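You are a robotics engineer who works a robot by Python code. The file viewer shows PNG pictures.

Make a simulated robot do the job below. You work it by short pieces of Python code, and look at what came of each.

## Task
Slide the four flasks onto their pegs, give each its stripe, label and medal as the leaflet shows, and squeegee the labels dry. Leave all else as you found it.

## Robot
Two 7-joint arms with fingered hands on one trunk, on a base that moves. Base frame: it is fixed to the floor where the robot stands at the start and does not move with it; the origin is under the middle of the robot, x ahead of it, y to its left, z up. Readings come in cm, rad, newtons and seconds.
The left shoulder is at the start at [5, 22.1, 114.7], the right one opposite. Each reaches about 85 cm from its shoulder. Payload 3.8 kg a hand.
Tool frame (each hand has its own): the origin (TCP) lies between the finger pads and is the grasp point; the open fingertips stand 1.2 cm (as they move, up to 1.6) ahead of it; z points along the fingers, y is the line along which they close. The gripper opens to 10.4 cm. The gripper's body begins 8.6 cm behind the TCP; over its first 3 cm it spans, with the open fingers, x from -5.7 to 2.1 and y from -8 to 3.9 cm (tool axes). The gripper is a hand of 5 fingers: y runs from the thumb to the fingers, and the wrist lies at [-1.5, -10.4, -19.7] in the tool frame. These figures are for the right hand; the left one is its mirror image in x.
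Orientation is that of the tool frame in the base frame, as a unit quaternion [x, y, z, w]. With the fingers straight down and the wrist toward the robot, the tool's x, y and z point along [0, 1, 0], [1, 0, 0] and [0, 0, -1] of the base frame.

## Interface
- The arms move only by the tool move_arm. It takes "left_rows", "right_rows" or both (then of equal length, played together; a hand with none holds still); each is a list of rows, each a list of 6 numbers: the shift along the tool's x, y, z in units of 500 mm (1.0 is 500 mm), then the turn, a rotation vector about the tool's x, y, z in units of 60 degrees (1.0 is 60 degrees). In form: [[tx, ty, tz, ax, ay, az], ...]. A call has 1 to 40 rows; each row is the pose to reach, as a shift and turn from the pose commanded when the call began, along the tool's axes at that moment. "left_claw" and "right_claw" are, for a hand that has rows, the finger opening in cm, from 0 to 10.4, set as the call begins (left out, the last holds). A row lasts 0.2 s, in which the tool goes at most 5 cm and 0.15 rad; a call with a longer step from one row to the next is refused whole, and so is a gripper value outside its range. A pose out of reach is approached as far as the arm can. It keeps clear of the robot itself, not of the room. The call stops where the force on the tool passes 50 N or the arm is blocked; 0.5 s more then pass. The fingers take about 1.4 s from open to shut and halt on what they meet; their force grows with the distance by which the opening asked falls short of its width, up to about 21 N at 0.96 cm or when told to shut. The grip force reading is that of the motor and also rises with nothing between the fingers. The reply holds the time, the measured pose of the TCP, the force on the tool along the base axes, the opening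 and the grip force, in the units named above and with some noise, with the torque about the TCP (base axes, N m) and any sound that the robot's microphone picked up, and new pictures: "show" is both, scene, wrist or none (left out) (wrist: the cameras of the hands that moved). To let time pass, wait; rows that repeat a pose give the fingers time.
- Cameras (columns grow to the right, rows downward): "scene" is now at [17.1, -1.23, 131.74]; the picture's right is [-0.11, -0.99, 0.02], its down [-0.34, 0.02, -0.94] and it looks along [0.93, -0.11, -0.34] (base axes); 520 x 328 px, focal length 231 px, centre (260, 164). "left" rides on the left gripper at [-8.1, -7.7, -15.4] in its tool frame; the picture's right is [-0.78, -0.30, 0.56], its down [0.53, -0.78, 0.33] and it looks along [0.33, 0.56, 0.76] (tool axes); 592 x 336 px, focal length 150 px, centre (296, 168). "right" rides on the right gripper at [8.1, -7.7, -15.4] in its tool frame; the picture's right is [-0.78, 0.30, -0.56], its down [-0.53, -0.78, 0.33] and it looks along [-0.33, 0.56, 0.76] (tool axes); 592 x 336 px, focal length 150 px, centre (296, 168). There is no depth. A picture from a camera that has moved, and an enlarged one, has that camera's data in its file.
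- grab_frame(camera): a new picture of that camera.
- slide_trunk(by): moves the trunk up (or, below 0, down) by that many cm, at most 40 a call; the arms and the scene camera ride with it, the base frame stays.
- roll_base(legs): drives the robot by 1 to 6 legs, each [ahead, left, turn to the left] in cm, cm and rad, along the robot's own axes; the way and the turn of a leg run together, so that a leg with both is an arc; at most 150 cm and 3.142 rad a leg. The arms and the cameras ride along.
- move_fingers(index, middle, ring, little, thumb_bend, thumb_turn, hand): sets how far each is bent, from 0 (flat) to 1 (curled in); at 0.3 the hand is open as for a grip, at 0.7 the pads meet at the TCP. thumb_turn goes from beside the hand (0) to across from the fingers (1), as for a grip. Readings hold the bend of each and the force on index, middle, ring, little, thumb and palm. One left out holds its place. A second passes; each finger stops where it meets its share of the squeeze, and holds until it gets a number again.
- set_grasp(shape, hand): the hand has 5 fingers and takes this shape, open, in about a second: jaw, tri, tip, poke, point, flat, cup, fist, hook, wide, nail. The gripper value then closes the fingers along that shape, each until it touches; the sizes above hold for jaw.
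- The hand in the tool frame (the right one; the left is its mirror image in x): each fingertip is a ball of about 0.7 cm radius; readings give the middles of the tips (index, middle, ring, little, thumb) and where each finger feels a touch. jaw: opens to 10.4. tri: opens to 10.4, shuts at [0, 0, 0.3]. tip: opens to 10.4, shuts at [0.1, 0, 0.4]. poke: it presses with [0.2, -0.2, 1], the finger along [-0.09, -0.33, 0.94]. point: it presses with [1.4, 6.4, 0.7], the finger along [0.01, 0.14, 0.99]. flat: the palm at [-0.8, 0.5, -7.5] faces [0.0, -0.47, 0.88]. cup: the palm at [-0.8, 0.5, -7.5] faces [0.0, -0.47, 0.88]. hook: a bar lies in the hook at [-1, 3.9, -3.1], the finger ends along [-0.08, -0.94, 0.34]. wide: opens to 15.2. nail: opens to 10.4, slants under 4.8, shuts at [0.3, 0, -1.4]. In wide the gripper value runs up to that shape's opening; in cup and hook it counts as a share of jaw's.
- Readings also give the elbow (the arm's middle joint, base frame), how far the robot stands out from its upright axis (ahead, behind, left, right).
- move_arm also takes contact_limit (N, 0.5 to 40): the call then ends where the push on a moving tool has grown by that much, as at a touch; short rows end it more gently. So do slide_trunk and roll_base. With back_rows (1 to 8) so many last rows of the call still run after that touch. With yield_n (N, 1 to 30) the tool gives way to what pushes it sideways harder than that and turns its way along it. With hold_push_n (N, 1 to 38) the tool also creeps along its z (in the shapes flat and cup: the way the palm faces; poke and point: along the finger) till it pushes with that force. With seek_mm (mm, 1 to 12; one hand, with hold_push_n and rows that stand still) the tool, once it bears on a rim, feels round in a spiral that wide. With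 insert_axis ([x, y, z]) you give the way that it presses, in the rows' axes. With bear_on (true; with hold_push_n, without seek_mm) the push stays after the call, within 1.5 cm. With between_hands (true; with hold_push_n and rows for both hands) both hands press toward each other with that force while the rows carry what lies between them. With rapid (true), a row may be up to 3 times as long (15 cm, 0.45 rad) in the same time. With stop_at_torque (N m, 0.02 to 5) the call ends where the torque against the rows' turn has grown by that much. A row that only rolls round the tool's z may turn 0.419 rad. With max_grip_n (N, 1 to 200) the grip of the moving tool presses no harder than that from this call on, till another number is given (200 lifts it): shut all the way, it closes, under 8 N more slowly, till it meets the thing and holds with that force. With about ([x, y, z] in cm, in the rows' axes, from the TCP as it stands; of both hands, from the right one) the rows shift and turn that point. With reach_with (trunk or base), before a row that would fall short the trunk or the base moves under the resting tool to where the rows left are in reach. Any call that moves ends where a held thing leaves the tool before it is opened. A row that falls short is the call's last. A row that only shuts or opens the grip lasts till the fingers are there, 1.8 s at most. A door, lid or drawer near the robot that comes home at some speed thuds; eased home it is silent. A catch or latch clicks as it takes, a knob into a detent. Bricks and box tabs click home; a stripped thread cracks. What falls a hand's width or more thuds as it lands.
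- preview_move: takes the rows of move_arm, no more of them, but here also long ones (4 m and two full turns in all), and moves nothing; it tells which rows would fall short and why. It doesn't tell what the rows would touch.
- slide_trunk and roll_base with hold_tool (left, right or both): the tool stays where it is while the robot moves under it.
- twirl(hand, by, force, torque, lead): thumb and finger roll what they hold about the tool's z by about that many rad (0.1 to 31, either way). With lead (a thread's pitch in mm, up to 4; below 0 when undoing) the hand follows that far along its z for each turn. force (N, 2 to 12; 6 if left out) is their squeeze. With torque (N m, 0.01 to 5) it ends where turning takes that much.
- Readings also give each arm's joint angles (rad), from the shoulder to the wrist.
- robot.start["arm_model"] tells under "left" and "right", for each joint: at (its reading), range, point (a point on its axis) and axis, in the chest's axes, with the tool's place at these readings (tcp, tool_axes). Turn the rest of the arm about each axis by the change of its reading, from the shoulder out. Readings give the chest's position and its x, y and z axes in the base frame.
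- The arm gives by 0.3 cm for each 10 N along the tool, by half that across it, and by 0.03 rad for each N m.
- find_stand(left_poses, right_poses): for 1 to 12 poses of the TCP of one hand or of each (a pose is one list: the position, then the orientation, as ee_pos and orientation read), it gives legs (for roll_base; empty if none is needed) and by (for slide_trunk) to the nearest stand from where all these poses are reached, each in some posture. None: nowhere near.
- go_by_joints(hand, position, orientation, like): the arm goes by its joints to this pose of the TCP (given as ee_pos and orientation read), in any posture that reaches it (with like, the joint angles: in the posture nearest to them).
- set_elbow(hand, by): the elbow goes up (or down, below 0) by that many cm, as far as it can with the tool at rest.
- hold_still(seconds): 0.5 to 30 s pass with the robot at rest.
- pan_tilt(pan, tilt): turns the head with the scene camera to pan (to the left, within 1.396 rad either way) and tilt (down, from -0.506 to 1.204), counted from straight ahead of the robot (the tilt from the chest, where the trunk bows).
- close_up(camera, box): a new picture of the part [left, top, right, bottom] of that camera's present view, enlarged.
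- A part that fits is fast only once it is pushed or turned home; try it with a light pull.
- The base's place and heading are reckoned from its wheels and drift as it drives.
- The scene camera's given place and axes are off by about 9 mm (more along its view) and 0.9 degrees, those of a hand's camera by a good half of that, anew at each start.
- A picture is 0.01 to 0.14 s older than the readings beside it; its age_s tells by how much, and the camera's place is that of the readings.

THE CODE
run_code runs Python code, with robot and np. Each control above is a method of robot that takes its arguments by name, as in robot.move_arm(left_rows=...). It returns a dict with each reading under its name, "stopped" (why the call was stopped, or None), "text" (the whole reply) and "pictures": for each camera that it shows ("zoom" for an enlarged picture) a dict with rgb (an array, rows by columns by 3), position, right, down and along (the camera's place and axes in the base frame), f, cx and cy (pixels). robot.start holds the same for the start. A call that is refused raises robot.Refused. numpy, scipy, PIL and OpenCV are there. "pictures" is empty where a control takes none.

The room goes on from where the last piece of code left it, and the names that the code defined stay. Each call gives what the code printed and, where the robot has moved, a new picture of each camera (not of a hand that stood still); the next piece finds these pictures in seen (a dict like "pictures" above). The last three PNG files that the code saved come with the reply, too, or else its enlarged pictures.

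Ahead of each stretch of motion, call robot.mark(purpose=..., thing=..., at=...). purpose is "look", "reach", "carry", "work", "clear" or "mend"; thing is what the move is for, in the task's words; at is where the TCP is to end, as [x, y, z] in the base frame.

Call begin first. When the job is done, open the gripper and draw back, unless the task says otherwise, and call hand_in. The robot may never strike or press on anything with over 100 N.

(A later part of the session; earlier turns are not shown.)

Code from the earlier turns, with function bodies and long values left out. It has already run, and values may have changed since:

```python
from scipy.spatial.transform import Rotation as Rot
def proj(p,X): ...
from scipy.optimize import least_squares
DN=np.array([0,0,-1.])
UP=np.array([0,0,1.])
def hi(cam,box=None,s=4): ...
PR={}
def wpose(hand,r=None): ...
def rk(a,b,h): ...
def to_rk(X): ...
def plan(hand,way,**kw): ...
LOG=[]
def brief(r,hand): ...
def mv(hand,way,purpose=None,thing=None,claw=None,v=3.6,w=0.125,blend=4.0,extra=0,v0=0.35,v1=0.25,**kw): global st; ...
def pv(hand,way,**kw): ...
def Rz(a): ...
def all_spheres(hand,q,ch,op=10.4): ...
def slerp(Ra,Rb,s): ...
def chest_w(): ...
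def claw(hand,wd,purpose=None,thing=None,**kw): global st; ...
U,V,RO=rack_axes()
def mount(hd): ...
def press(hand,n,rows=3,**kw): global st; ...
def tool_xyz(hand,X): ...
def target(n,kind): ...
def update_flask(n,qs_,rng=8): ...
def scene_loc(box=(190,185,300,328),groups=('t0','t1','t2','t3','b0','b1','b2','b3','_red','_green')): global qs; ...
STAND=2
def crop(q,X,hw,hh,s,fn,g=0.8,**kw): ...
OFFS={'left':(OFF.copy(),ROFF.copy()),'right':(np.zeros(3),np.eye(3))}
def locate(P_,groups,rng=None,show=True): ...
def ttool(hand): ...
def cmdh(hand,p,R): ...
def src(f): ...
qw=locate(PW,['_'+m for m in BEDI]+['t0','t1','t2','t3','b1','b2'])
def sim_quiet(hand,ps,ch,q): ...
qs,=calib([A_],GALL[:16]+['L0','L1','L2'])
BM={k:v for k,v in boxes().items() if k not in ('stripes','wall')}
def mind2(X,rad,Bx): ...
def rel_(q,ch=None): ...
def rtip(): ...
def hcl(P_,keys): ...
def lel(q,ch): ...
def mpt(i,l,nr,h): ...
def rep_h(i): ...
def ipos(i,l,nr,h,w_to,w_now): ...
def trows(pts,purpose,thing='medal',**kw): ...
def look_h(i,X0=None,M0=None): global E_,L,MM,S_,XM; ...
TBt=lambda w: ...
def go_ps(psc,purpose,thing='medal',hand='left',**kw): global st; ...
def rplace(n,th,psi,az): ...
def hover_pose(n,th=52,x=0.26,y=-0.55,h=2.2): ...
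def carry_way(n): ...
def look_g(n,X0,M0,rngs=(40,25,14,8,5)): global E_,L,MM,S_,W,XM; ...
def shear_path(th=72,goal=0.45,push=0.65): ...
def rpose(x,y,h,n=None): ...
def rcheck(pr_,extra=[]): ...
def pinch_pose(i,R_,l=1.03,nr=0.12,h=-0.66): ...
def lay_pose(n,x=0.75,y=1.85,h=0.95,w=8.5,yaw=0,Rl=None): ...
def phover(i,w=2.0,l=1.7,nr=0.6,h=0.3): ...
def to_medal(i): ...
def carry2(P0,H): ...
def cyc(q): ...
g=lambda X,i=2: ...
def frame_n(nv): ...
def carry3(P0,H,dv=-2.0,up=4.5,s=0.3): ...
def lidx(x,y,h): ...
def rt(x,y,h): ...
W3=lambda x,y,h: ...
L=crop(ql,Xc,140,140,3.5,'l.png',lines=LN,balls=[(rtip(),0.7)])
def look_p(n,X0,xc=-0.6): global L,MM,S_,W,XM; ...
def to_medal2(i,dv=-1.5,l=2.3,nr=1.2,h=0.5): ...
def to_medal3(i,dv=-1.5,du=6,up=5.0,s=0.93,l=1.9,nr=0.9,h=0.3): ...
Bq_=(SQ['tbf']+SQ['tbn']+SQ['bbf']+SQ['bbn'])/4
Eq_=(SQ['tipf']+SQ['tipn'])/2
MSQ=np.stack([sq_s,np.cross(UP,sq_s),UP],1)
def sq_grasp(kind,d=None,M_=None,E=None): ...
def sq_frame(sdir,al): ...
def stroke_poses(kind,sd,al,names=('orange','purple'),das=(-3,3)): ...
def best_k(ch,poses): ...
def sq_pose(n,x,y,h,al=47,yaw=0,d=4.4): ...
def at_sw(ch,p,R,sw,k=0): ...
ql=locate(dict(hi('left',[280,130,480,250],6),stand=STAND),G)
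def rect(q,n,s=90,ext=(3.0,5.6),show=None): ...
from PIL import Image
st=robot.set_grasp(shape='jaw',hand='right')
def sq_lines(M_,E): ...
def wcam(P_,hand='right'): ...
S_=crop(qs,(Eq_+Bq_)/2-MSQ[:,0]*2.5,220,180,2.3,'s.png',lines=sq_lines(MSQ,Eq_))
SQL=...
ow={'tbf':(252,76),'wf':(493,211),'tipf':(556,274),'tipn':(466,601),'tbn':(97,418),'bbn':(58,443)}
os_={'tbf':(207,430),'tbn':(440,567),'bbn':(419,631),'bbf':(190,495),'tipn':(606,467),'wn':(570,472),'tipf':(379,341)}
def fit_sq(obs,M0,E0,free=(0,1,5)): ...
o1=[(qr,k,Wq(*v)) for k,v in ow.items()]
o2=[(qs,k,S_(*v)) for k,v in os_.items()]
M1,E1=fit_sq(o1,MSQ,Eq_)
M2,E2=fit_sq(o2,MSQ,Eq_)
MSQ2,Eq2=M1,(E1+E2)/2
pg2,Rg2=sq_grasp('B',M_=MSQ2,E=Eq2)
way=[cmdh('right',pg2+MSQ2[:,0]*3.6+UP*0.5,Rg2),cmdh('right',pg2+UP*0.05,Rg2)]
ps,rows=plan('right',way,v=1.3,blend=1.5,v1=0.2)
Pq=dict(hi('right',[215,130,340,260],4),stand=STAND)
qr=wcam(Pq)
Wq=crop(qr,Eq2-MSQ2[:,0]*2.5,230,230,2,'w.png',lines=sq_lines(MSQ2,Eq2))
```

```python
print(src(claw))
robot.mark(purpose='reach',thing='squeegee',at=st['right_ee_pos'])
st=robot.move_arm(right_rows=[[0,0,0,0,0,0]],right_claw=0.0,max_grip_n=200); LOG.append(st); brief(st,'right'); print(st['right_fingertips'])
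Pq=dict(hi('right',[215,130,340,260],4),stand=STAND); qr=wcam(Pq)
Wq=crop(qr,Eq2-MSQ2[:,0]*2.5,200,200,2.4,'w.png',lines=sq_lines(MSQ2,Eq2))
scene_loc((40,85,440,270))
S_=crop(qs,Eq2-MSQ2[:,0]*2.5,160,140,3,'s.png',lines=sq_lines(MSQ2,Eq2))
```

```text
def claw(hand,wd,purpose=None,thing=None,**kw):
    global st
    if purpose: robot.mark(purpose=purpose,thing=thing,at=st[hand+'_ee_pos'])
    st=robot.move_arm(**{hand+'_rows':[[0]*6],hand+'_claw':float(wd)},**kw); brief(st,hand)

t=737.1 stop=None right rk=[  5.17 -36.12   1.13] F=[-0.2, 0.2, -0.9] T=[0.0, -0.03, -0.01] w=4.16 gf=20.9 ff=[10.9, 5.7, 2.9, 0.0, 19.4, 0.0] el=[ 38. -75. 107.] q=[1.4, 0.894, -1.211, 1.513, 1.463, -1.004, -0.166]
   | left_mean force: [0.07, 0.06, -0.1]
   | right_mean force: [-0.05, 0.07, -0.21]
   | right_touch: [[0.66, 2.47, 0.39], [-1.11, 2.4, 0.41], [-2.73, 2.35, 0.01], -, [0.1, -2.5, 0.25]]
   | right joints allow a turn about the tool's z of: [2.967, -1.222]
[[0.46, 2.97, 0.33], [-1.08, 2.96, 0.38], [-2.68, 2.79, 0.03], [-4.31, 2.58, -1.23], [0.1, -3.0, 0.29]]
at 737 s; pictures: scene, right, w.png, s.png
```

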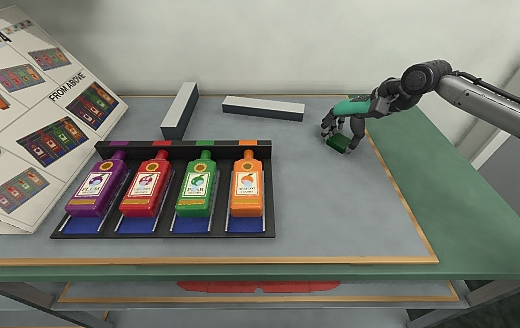

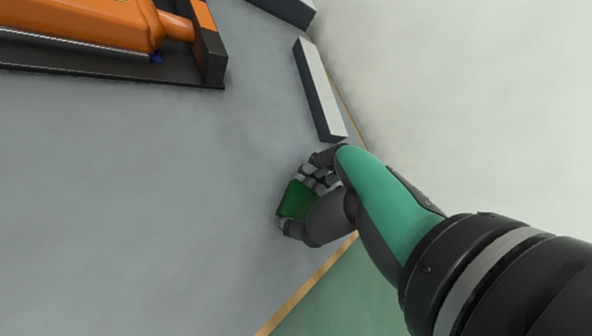

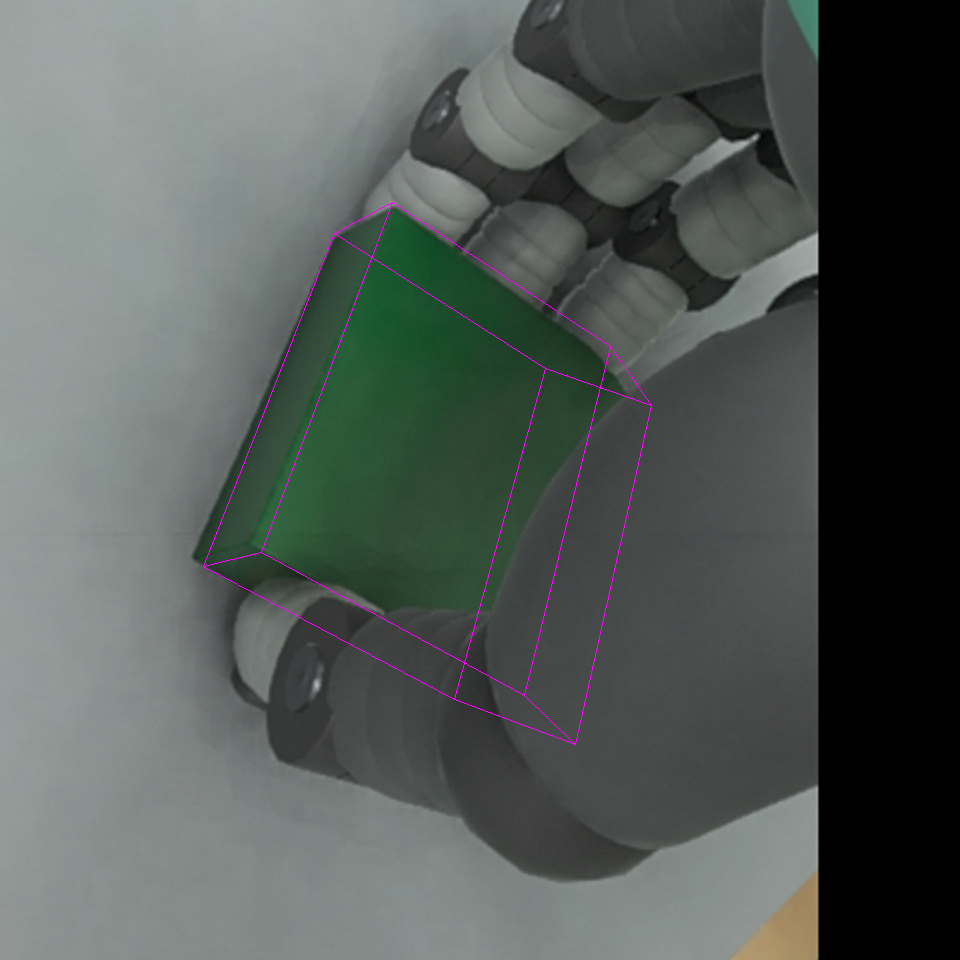

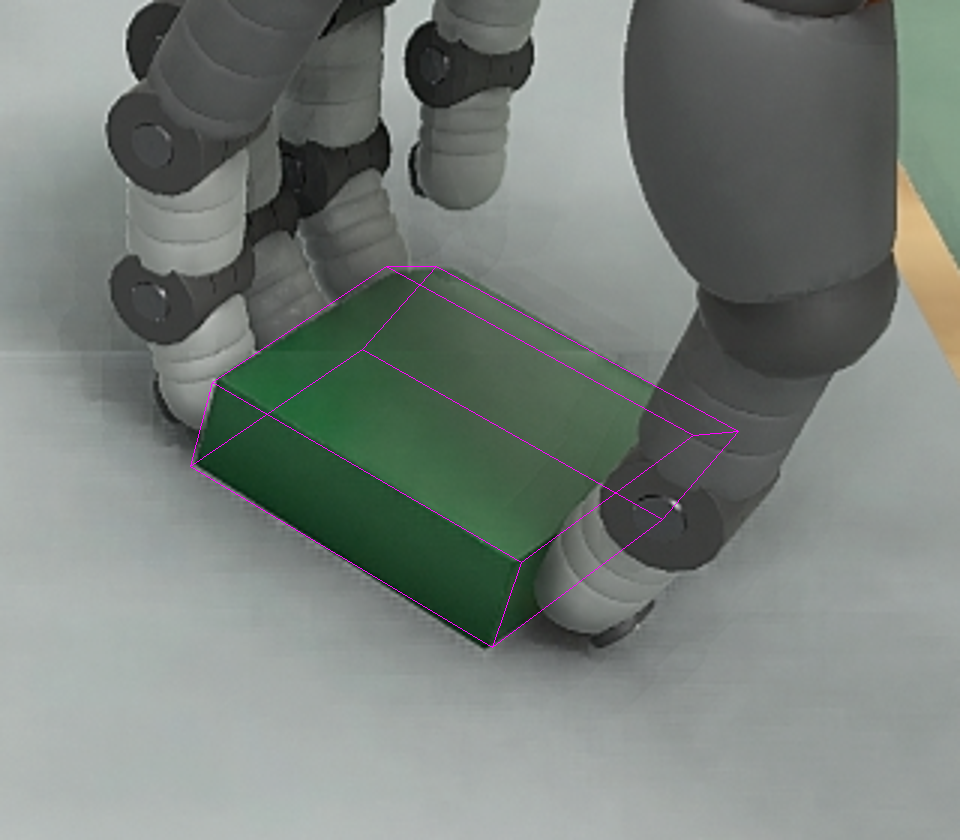

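```python
ow={'tbf':(390,206),'bbf':(333,233),'tbn':(251,543),'bbn':(193,557)}
Mh,Eh=fit_sq([(qr,k,Wq(*v)) for k,v in ow.items()],MSQ2,Eq2)
pT,RT=ttool('right'); SQH=(RT.T@Mh,RT.T@(Eh-pT)); print(SQH[0].round(3),SQH[1].round(2))
def sq_tool(M_,E):
    R=M_@SQH[0].T; return E-R@SQH[1],R
def sq_at(n,x,y,h,al=47,yaw=0):
    M_,c_=target(n,'l'); return sq_tool(sq_frame(Rz(np.radians(yaw))@-M_[:,0],al),c_+M_[:,0]*x+M_[:,1]*y+UP*h)
def sq_now():
    p,R=ttool('right'); return R@SQH[0],p+R@SQH[1]
ch=chest_w()
H_=sq_at('orange',-1.95,-0.45,1.6,47,0)
way=[cmdh('right',pT+UP*7-U*1.0,slerp(RT,H_[1],0.08)),cmdh('right',rk(-7,-24,12.5),slerp(RT,H_[1],0.75)),cmdh('right',*H_)]
ps=pv('right',way,v=3.0,w=0.11,blend=5)
Q,m,E=sim_quiet('right',ps,ch,np.array(st['right_joint angles'])); print(m.round(2),E,Q[-1].round(2),rel_(Q[-1]))
for (p_,R_),q_ in zip(ps,Q):
    X=p_+(SQH[1]+np.array(list(SQL.values()))@SQH[0].T)@R_.T; print(to_rk(p_).round(1),mind2(X,np.zeros(8),BM),mind2(*all_spheres('right',q_,ch,4.6),BM))
```

```text
fit [-0.096 -0.17  -0.033] rms 0.95
[[-0.999 -0.038  0.008]
 [-0.038  0.999  0.006]
 [-0.008  0.006 -1.   ]] [-4.16 -0.2   0.3 ]
15 rows: every row is in reach
[1.5  1.28 1.37 0.22 1.32 0.92 1.29] 1.4664344066650764e-05 [ 1.19  0.88 -1.14  2.29  0.73 -0.92  1.71] (array([ 36. , -75.5, 102.9]), array([ 47. , -45.1, 109.1]))
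[  5.  -36.1   2.5] (1.4, 'table', 3) (1.3, 'table', 16)
[  4.7 -36.1   4.7] (3.6, 'table', 3) (3.4, 'table', 16)
[  3.9 -35.7   7.3] (6.2, 'table', 3) (6.0, 'table', 16)
[  2.4 -34.2   8.8] (7.8, 'table', 5) (7.5, 'table', 16)
[  0.8 -32.4   9.5] (8.0, 'table', 5) (8.1, 'table', 16)
[ -0.8 -30.7  10.1] (8.3, 'table', 5) (8.7, 'table', 16)
[ -2.4 -28.9  10.7] (8.7, 'rackwall', 2) (8.6, 'rackwall', 0)
[ -4.  -27.2  11.4] (8.3, 'rackwall', 2) (8.0, 'rackwall', 0)
[ -5.6 -25.2  11.9] (8.3, 'rackwall', 2) (7.8, 'rackwall', 4)
[ -7.1 -22.8  11.8] (8.2, 'rackwall', 4) (7.0, 'rackwall', 4)
[ -8.2 -20.3  11.3] (7.1, 'orange', 3) (6.3, 'rackwall', 8)
[ -9.1 -17.8  10.6] (4.9, 'orange', 4) (4.4, 'orange', 8)
[ -9.9 -15.9  10. ] (3.0, 'orange', 4) (3.1, 'orange', 8)
[-10.4 -14.4   9.5] (1.9, 'orange', 5) (2.4, 'orange', 8)
[-10.7 -13.5   9.2] (1.6, 'orange', 5) (2.1, 'orange', 8)
at 737 s; pictures: scene
```

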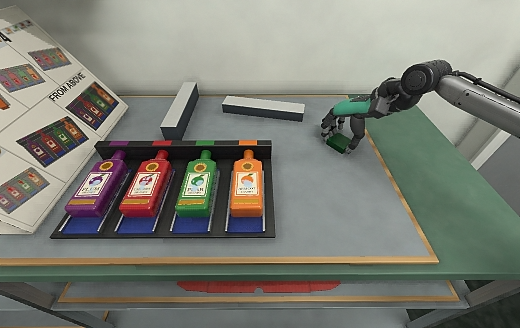

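```python
ORD=['purple','red','green','orange']
BASE={n:rect(qs,n,s=60) for n in ORD}; qs_base=qs
Image.fromarray(np.hstack([BASE[n] for n in ORD])).save('base.png')
mv('right',way,'carry','squeegee',v=3.0,w=0.11,blend=5)
print(st['right_fingertips'])
```

```text
t=740.5 stop=None right rk=[-10.73 -13.42   9.21] F=[1.1, -0.4, -0.8] T=[-0.01, 0.01, 0.03] w=4.09 gf=20.9 ff=[11.6, 6.3, 3.3, 0.1, 21.0, 0.1] el=[ 37. -75. 104.] q=[1.241, 0.894, -1.192, 2.293, 0.737, -0.901, 1.742]
   | right_touch: [[0.63, 2.55, 0.39], [-1.04, 2.44, 0.4], [-2.85, 2.43, 0.03], -, [-0.1, -2.59, 0.27]]
   | right joints allow a turn about the tool's z of: [1.745, -0.698]
   rows 15 err [-0.02  0.09 -0.02] [-0.005  0.006  0.001]
[[0.64, 2.96, 0.4], [-1.08, 2.96, 0.38], [-2.87, 2.94, -0.02], [-4.29, 2.52, -1.23], [0.04, -3.07, 0.3]]
at 741 s; pictures: scene, right, base.png
```

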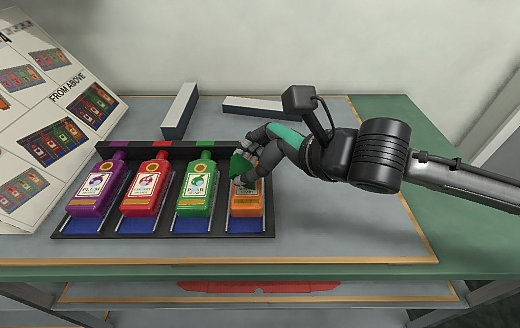

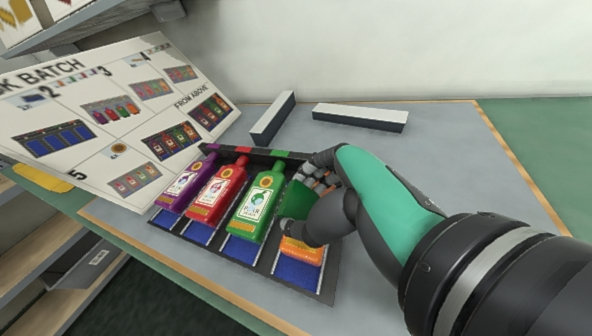

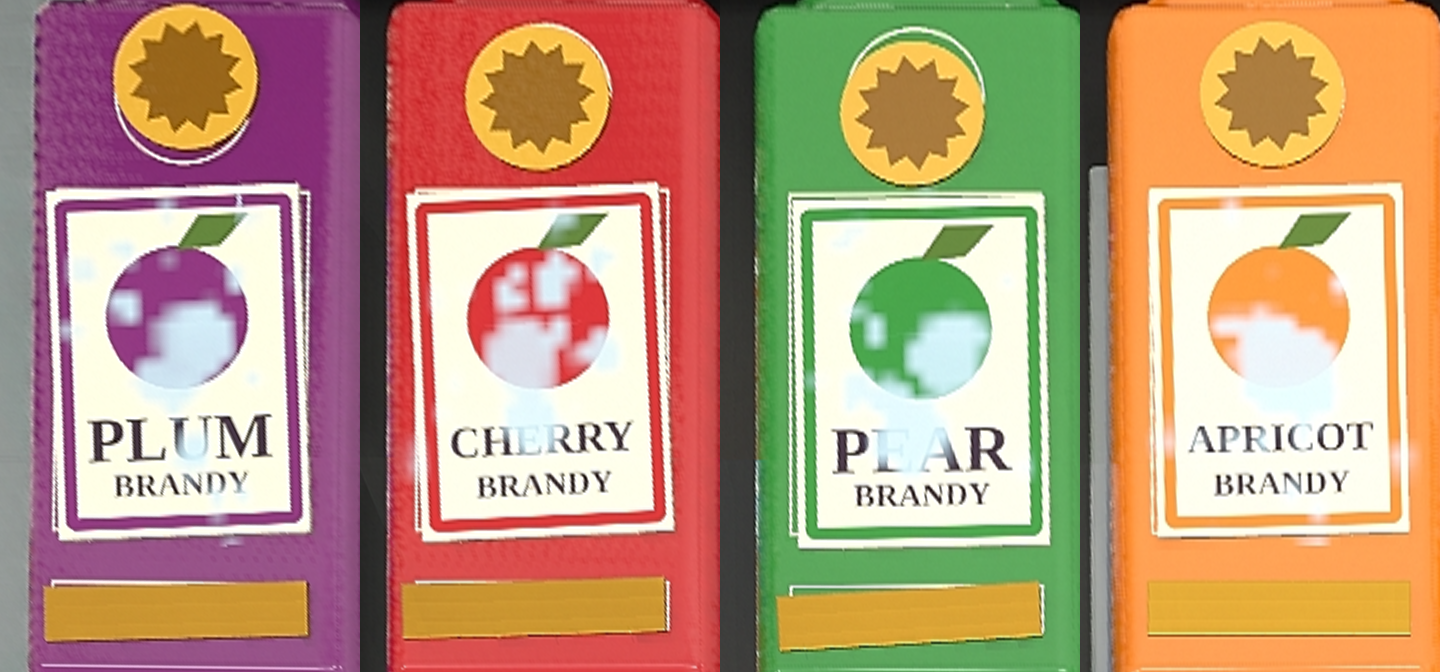

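```python
def look_sq(n,left=True,right=True,lines=True):
    global qw,ql,S_,L,Wq
    scene_loc((40,120,300,270),groups=('t0','t1','t2','t3','b0','b1','b2','b3')+tuple('_'+m for m in ORD if m!=n))
    if right:
        P_=dict(hi('right',[130,120,370,320],4),stand=STAND); P_['rd']=st; qw=locate(P_,['_'+m for m in ORD]+['t0','t1','t2','t3','b0','b1','b2','b3'],rng=8)
    if left:
        P_=dict(hi('left',[300,70,500,185],6),stand=STAND); P_['rd']=st; ql=locate(P_,['_'+m for m in ORD]+['t0','t1','t2','t3','b0','b1','b2','b3'],rng=10)
    M_,E=sq_now(); Mn,cn=target(n,'l'); print('edge (left,far,up)',((E-cn)@Mn*[1,1,-1]).round(2),'ends up',[round(float((E+M_[:,1]*l-cn)[2]),2) for l in (-2.5,2.5)])
    LN=sq_lines(M_,E) if lines else []
    S_=crop(qs,cn+UP*2,160,160,3,'s.png',lines=LN)
    if left: L=crop(ql,cn+UP*2,160,140,3.2,'l.png',lines=LN)
    if right: Wq=crop(qw,E-M_[:,0]*3,160,160,3,'w.png',lines=LN)
look_sq('orange')
```

```text
locate 92 rms 0.65 true [-10.81 -13.28   9.26] off [-0.08  0.15  0.05] [-0.001 -0.004  0.002]
locate 138 rms 0.7 true [-25.65  21.64  19.78] off [ 0.3  -0.32 -0.2 ] [ 0.009 -0.005  0.003]
edge (left,far,up) [-1.81 -0.41  1.65] ends up [1.65, 1.64]
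at 741 s; pictures: s.png, l.png, w.png
```

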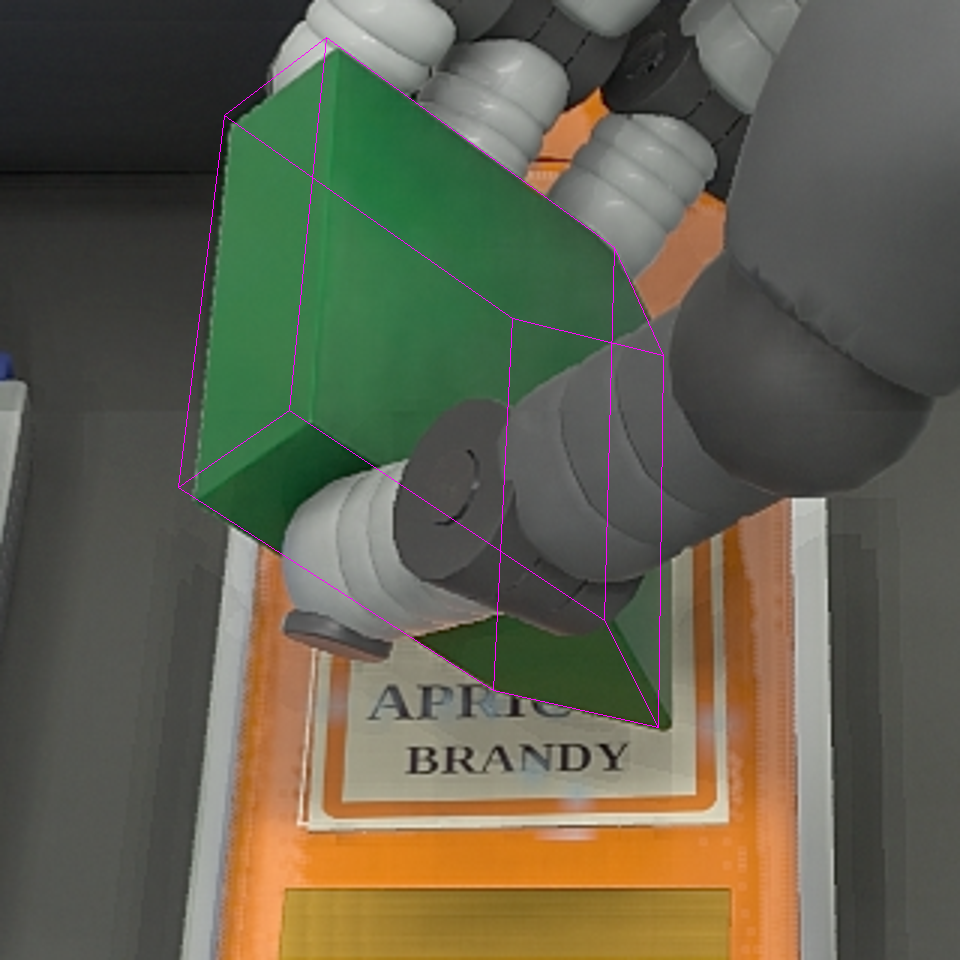

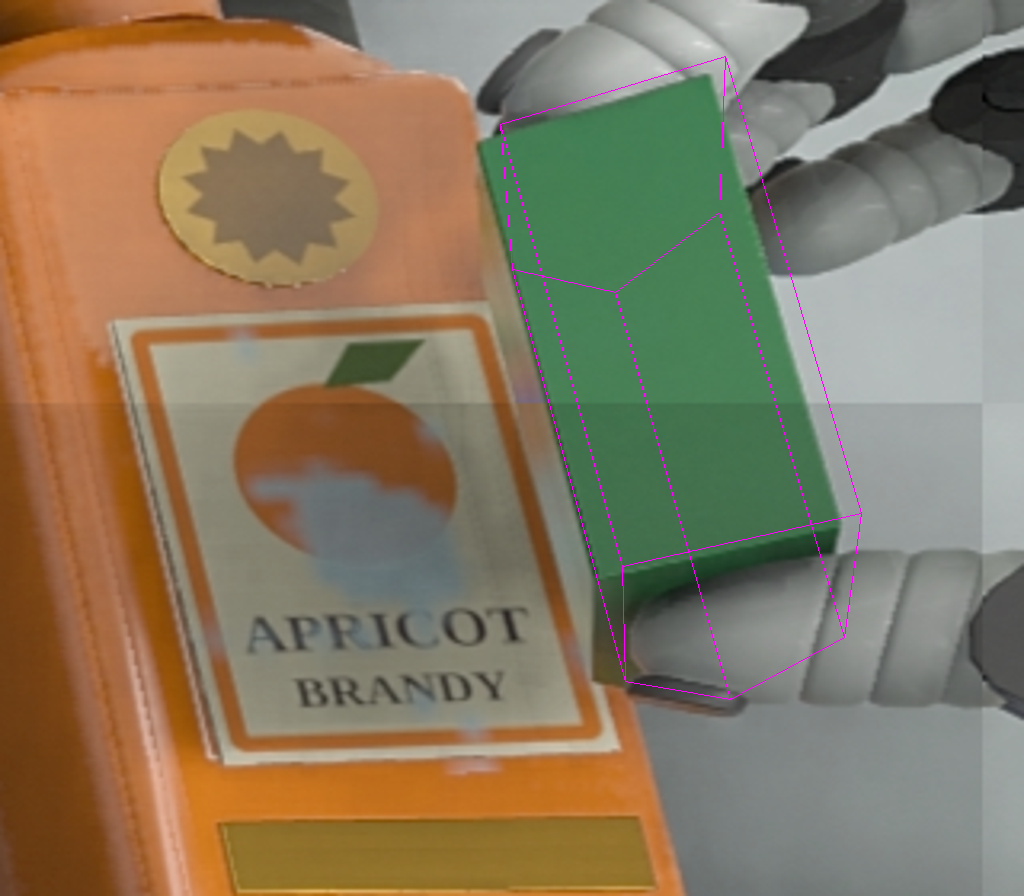

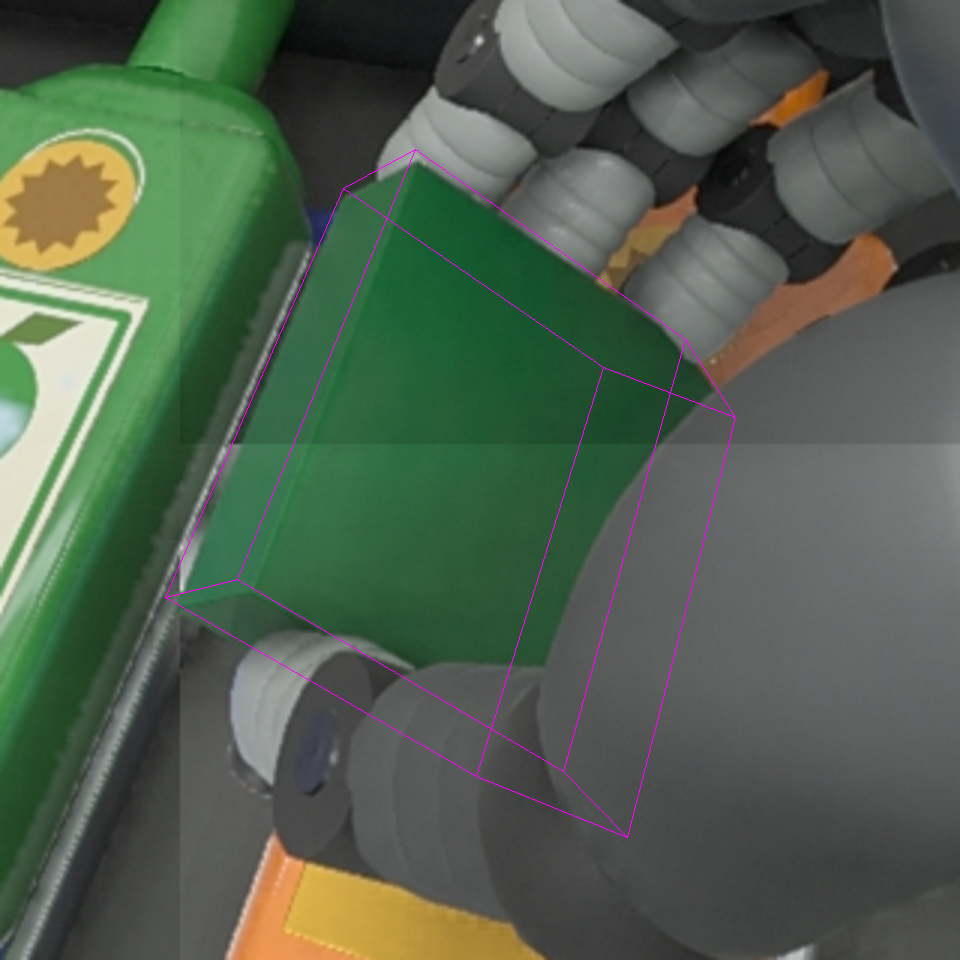

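```python
os_={'tbf':(337,49),'bbf':(231,127),'tbn':(308,421),'bbn':(193,496),'tipn':(671,727),'wf':(617,250)}
ow={'tbf':(417,162),'bbf':(345,195),'tbn':(249,588),'bbn':(179,602)}
ol={'tbf':(709,73),'bbf':(478,143),'tbn':(838,524),'bbn':(599,578)}
M_,E=sq_now()
o1=[(qw,k,Wq(*v)) for k,v in ow.items()]; o2=[(qs,k,S_(*v)) for k,v in os_.items()]; o3=[(ql,k,L(*v)) for k,v in ol.items()]
for o in (o1,o2,o1+o2,o1+o2+o3): Mh,Eh=fit_sq(o,M_,E,(0,1,2,3,4,5))
Mh,Eh=fit_sq(o1+o2,M_,E,(0,1,2,3,4,5))
Mn,cn=target('orange','l'); print(((Eh-cn)@Mn*[1,1,-1]).round(2),[round(float((Eh+Mh[:,1]*l-cn)[2]),2) for l in (-2.5,2.5)], (Mn.T@Mh).round(3))
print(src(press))
```

```text
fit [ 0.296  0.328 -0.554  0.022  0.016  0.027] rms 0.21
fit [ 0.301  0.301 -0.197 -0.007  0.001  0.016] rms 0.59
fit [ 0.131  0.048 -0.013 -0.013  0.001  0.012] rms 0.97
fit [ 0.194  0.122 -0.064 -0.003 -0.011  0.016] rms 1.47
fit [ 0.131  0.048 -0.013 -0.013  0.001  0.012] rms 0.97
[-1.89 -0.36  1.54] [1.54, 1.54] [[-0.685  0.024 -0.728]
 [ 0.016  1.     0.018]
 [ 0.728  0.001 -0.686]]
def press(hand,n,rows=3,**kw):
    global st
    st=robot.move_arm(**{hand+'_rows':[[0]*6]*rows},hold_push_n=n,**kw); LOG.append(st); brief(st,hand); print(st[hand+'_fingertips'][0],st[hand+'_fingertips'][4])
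at 741 s; pictures: none, as the robot has not moved
```

```python
pT,RT=ttool('right'); SQH=(RT.T@Mh,RT.T@(Eh-pT)); print(SQH[1].round(2))
def rep_sq(n):
    M_,E=sq_now(); Mn,cn=target(n,'l'); e=((E-cn)@Mn*[1,1,-1]); print('edge (left,far,up)',e.round(2),'tips',st['right_fingertips']); return e
ps=[cmdh('right',*sq_at('orange',-2.0,-0.5,h)) for h in (1.1,0.7,0.45,0.3,0.18,0.08,0,-0.08,-0.16,-0.24,-0.32)]
go_ps(ps,'work','labels',hand='right',contact_limit=2.0)
rep_sq('orange')
```

```text
[-4.29 -0.16  0.32]
t=743.2 stop=stopped in row 11 (right hand): the force on the tool changed by as much as was asked; the commanded pose now lies on the row's line, as far along as the tool got right rk=[-10.87 -13.51   7.77] F=[-0.5, 0.8, 0.4] T=[-0.02, 0.01, -0.01] w=4.04 gf=21.4 ff=[10.9, 5.8, 3.2, 0.0, 19.9, 0.0] el=[ 36. -75. 103.] q=[1.192, 0.899, -1.199, 2.3, 0.66, -0.89, 1.778]
   | right_touch: [[0.58, 2.55, 0.44], [-1.0, 2.45, 0.43], [-2.76, 2.38, -0.04], -, [-0.03, -2.53, 0.38]]
   | right joints allow a turn about the tool's z of: [1.745, -6.283]
   | stopped in row 11 (right hand): the force on the tool changed by as much as was asked; the commanded pose now lies on the row's line, as far along as the tool got
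edge (left,far,up) [-1.96 -0.55  0.09] tips [[0.64, 2.96, 0.4], [-1.08, 2.96, 0.38], [-2.87, 2.94, -0.02], [-4.29, 2.52, -1.23], [0.1, -2.96, 0.28]]
at 743 s; pictures: scene, right
```

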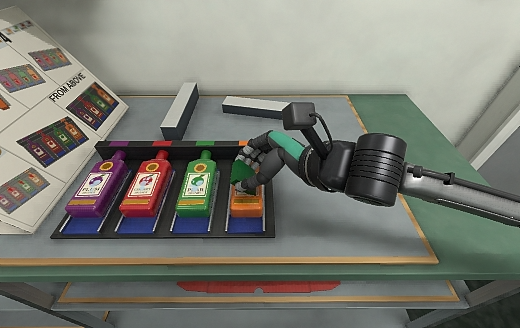

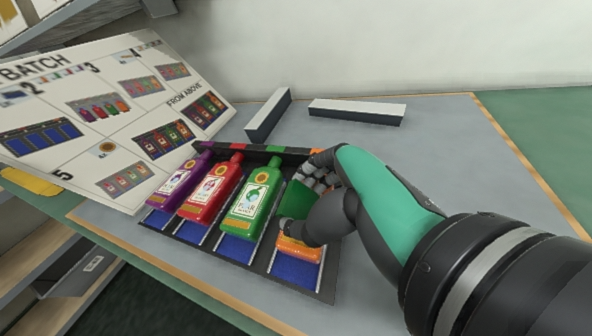

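```python
def stroke(n,dx,N=3.0,lead=3,step=0.5,dy=0.0,purpose='work',**kw):
    global st
    Mn,cn=target(n,'l'); p,R=wpose('right'); k=int(np.ceil(abs(dx)/step))
    fr=[0]*lead+[0.5/k]+list(np.linspace(0.5/k,1,k+1)[1:])
    ps=[(p+(Mn[:,0]*dx+Mn[:,1]*dy)*f,R) for f in fr]
    go_ps(ps,purpose,'labels',hand='right',hold_push_n=N,insert_axis=[float(x) for x in R.T@DN],**kw); return rep_sq(n)
try:
    stroke('orange',4.2)
    look_sq('orange',left=False)
except robot.Refused as e: print('refused',e)
```

```text
t=746.2 stop=None right rk=[-10.81  -9.44   7.44] F=[0.7, -1.7, 2.8] T=[-0.11, -0.07, -0.03] w=4.05 gf=20.6 ff=[10.7, 6.2, 3.6, 0.0, 20.6, 0.1] el=[ 39. -71. 102.] q=[1.192, 0.735, -1.218, 2.241, 0.576, -0.986, 1.82]
   | right_touch: [[0.61, 2.55, 0.41], [-1.0, 2.4, 0.39], [-2.71, 2.2, -0.11], -, [0.1, -2.63, 0.31]]
   | right joints allow a turn about the tool's z of: [1.745, -6.283]
edge (left,far,up) [ 2.1  -0.51 -0.23] tips [[0.64, 2.96, 0.4], [-1.08, 2.96, 0.38], [-2.87, 2.8, -0.02], [-4.29, 2.52, -1.23], [0.1, -2.96, 0.28]]
locate 101 rms 0.59 true [-10.76  -9.47   7.57] off [ 0.05 -0.03  0.13] [ 0.    -0.002  0.001]
edge (left,far,up) [ 1.93 -0.38 -0.15] ends up [-0.15, -0.15]
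at 746 s; pictures: scene, right, s.png, w.png
```

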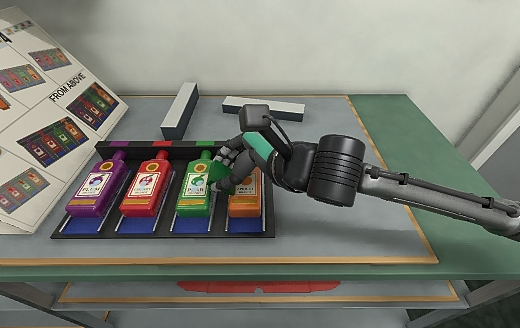

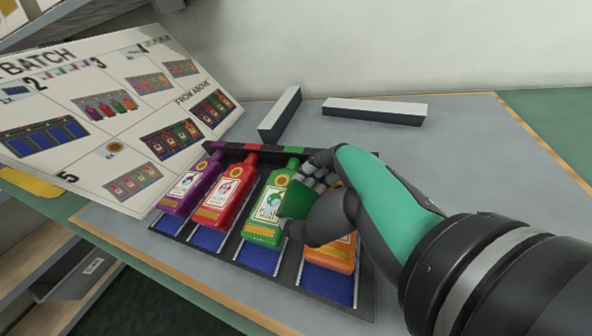

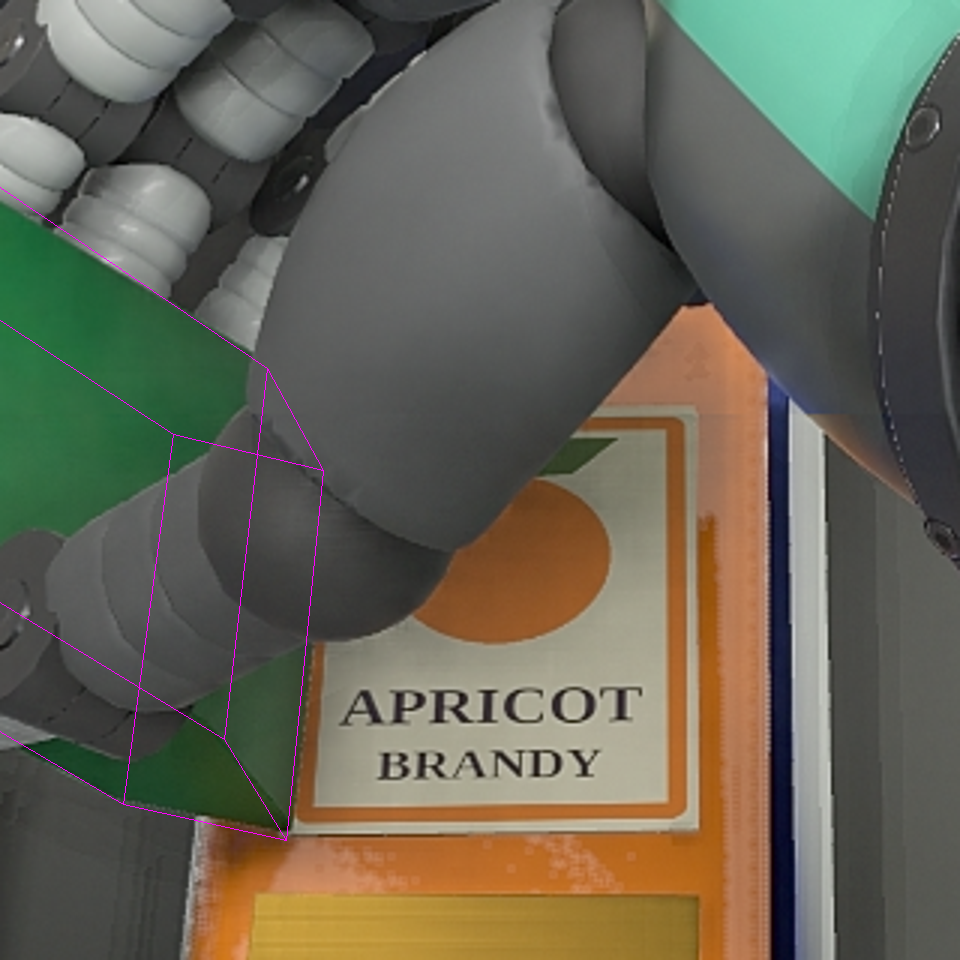

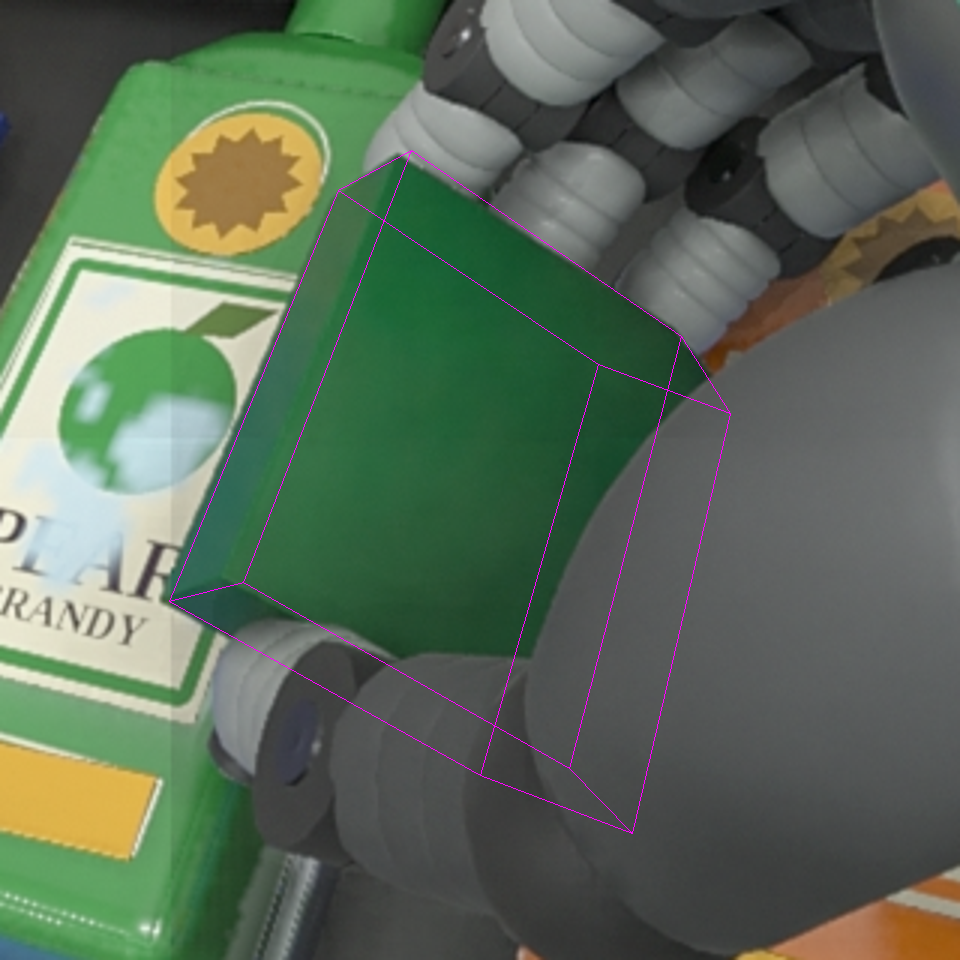

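```python
P_=dict(hi('left',[300,70,500,185],6),stand=STAND); P_['rd']=st; ql=locate(P_,['_purple','_red','_green','t0','t1','t2','t3','b0','b1','b2','b3'],rng=10)
update_flask('orange',[qs,ql],rng=16)
Mn,cn=target('orange','l')
L=crop(ql,cn+UP*1,160,140,3.2,'l.png')
Image.fromarray(np.hstack([BASE['orange'],rect(qs,'orange',60),rect(ql,'orange',60)])).save('r.png')
rep_sq('orange')
```

```text
locate 122 rms 0.51 true [-25.65  21.7   19.98] off [ 0.31 -0.25 -0.01] [ 0.005 -0.001  0.002]
orange 26 rms 0.71 [ -9.961 -14.084  -0.005] -> [-10.001 -14.1     0.008]
edge (left,far,up) [ 1.95 -0.32 -0.15] tips [[0.64, 2.96, 0.4], [-1.08, 2.96, 0.38], [-2.87, 2.8, -0.02], [-4.29, 2.52, -1.23], [0.1, -2.96, 0.28]]
at 746 s; pictures: l.png, r.png
```

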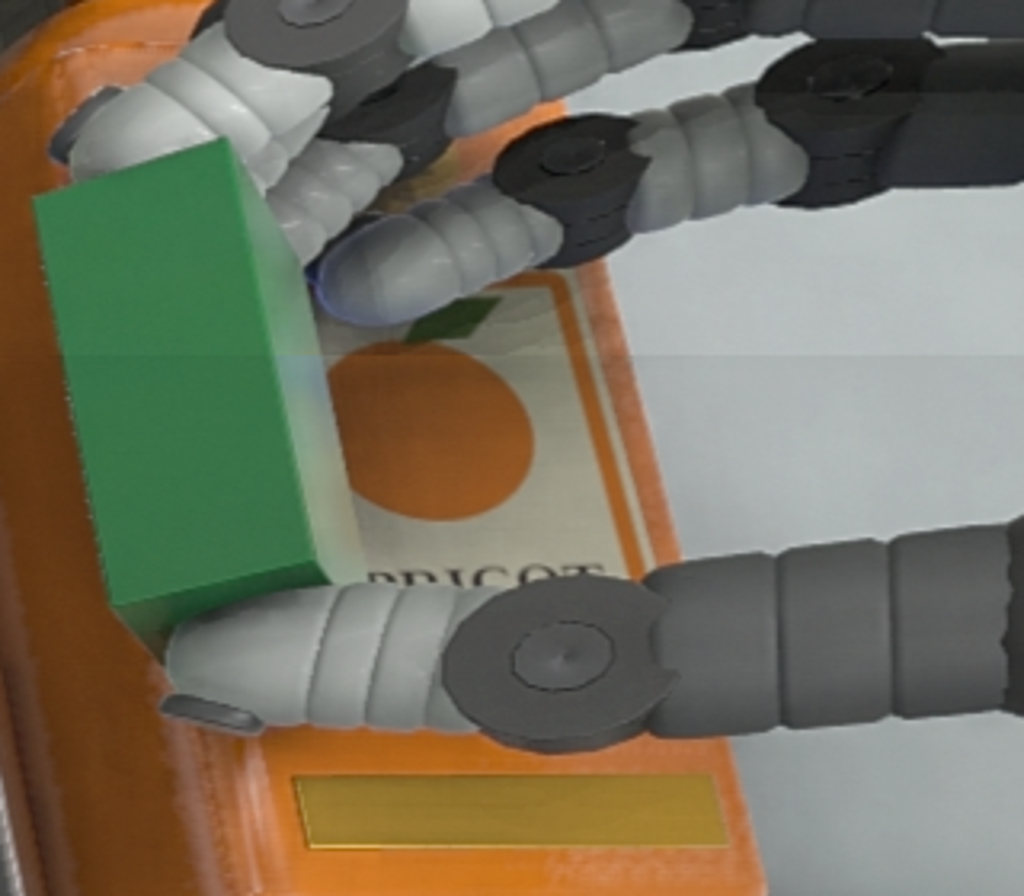

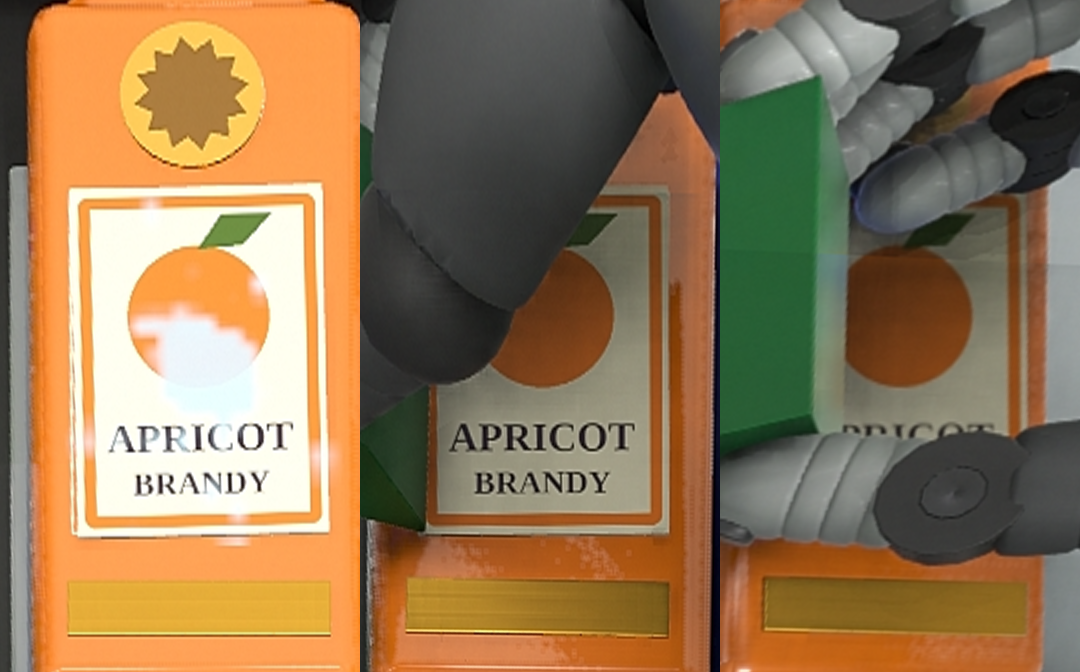

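```python
stroke('orange',0.7,lead=0,step=0.35)
PR['ly.orange.b']+=0.12; PR['ly.orange.y']=-0.005
Mn,cn=target('orange','l'); print(to_rk(cn).round(2))
e=rep_sq('orange')
way=[cmdh('right',*sq_at('orange',e[0]+0.1,-0.4,1.2)),cmdh('right',*sq_at('orange',-1.6,0.5,1.3)),cmdh('right',*sq_at('orange',-1.7,0.5,0.7))]
mv('right',way,'work','labels',v=1.8,blend=1.0)
look_sq('orange',right=False)
Image.fromarray(np.hstack([BASE['orange'],rect(qs,'orange',60),rect(ql,'orange',60)])).save('r.png')
```

```text
t=747.2 stop=None right rk=[-10.81  -8.8    7.49] F=[0.1, -0.6, 1.2] T=[-0.05, -0.07, -0.01] w=4.05 gf=21.3 ff=[10.8, 6.3, 3.3, 0.0, 20.5, 0.0] el=[ 39. -71. 101.] q=[1.19, 0.709, -1.222, 2.232, 0.56, -0.998, 1.827]
   | right_touch: [[0.64, 2.51, 0.4], [-1.05, 2.37, 0.38], [-2.68, 2.34, 0.0], -, [0.13, -2.57, 0.26]]
   | right joints allow a turn about the tool's z of: [1.745, -6.283]
edge (left,far,up) [ 2.59 -0.3  -0.1 ] tips [[0.64, 2.96, 0.4], [-1.08, 2.96, 0.38], [-2.87, 2.8, -0.02], [-4.29, 2.52, -1.23], [0.1, -2.96, 0.28]]
[-10.47 -13.98   4.35]
edge (left,far,up) [ 2.46 -0.33 -0.1 ] tips [[0.64, 2.96, 0.4], [-1.08, 2.96, 0.38], [-2.87, 2.8, -0.02], [-4.29, 2.52, -1.23], [0.1, -2.96, 0.28]]
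t=748.7 stop=None right rk=[-10.09 -12.93   8.22] F=[-0.6, -0.2, -0.5] T=[0.02, 0.02, 0.0] w=4.06 gf=21.3 ff=[11.1, 6.1, 2.9, 0.0, 20.2, 0.0] el=[ 37. -74. 102.] q=[1.178, 0.853, -1.166, 2.265, 0.674, -0.916, 1.747]
   | right_touch: [[0.54, 2.57, 0.29], [-0.94, 2.42, 0.42], [-2.75, 2.44, 0.03], -, [-0.03, -2.6, 0.26]]
   | right joints allow a turn about the tool's z of: [1.745, -6.283]
   rows 6 err [-0.11  0.05 -0.08] [-0.001 -0.003  0.001]
locate 139 rms 0.57 true [-25.64  21.7   19.9 ] off [ 0.31 -0.26 -0.09] [ 0.005 -0.003  0.002]
edge (left,far,up) [-1.66  0.4   0.62] ends up [0.61, 0.63]
at 749 s; pictures: scene, right, s.png, l.png, r.png
```

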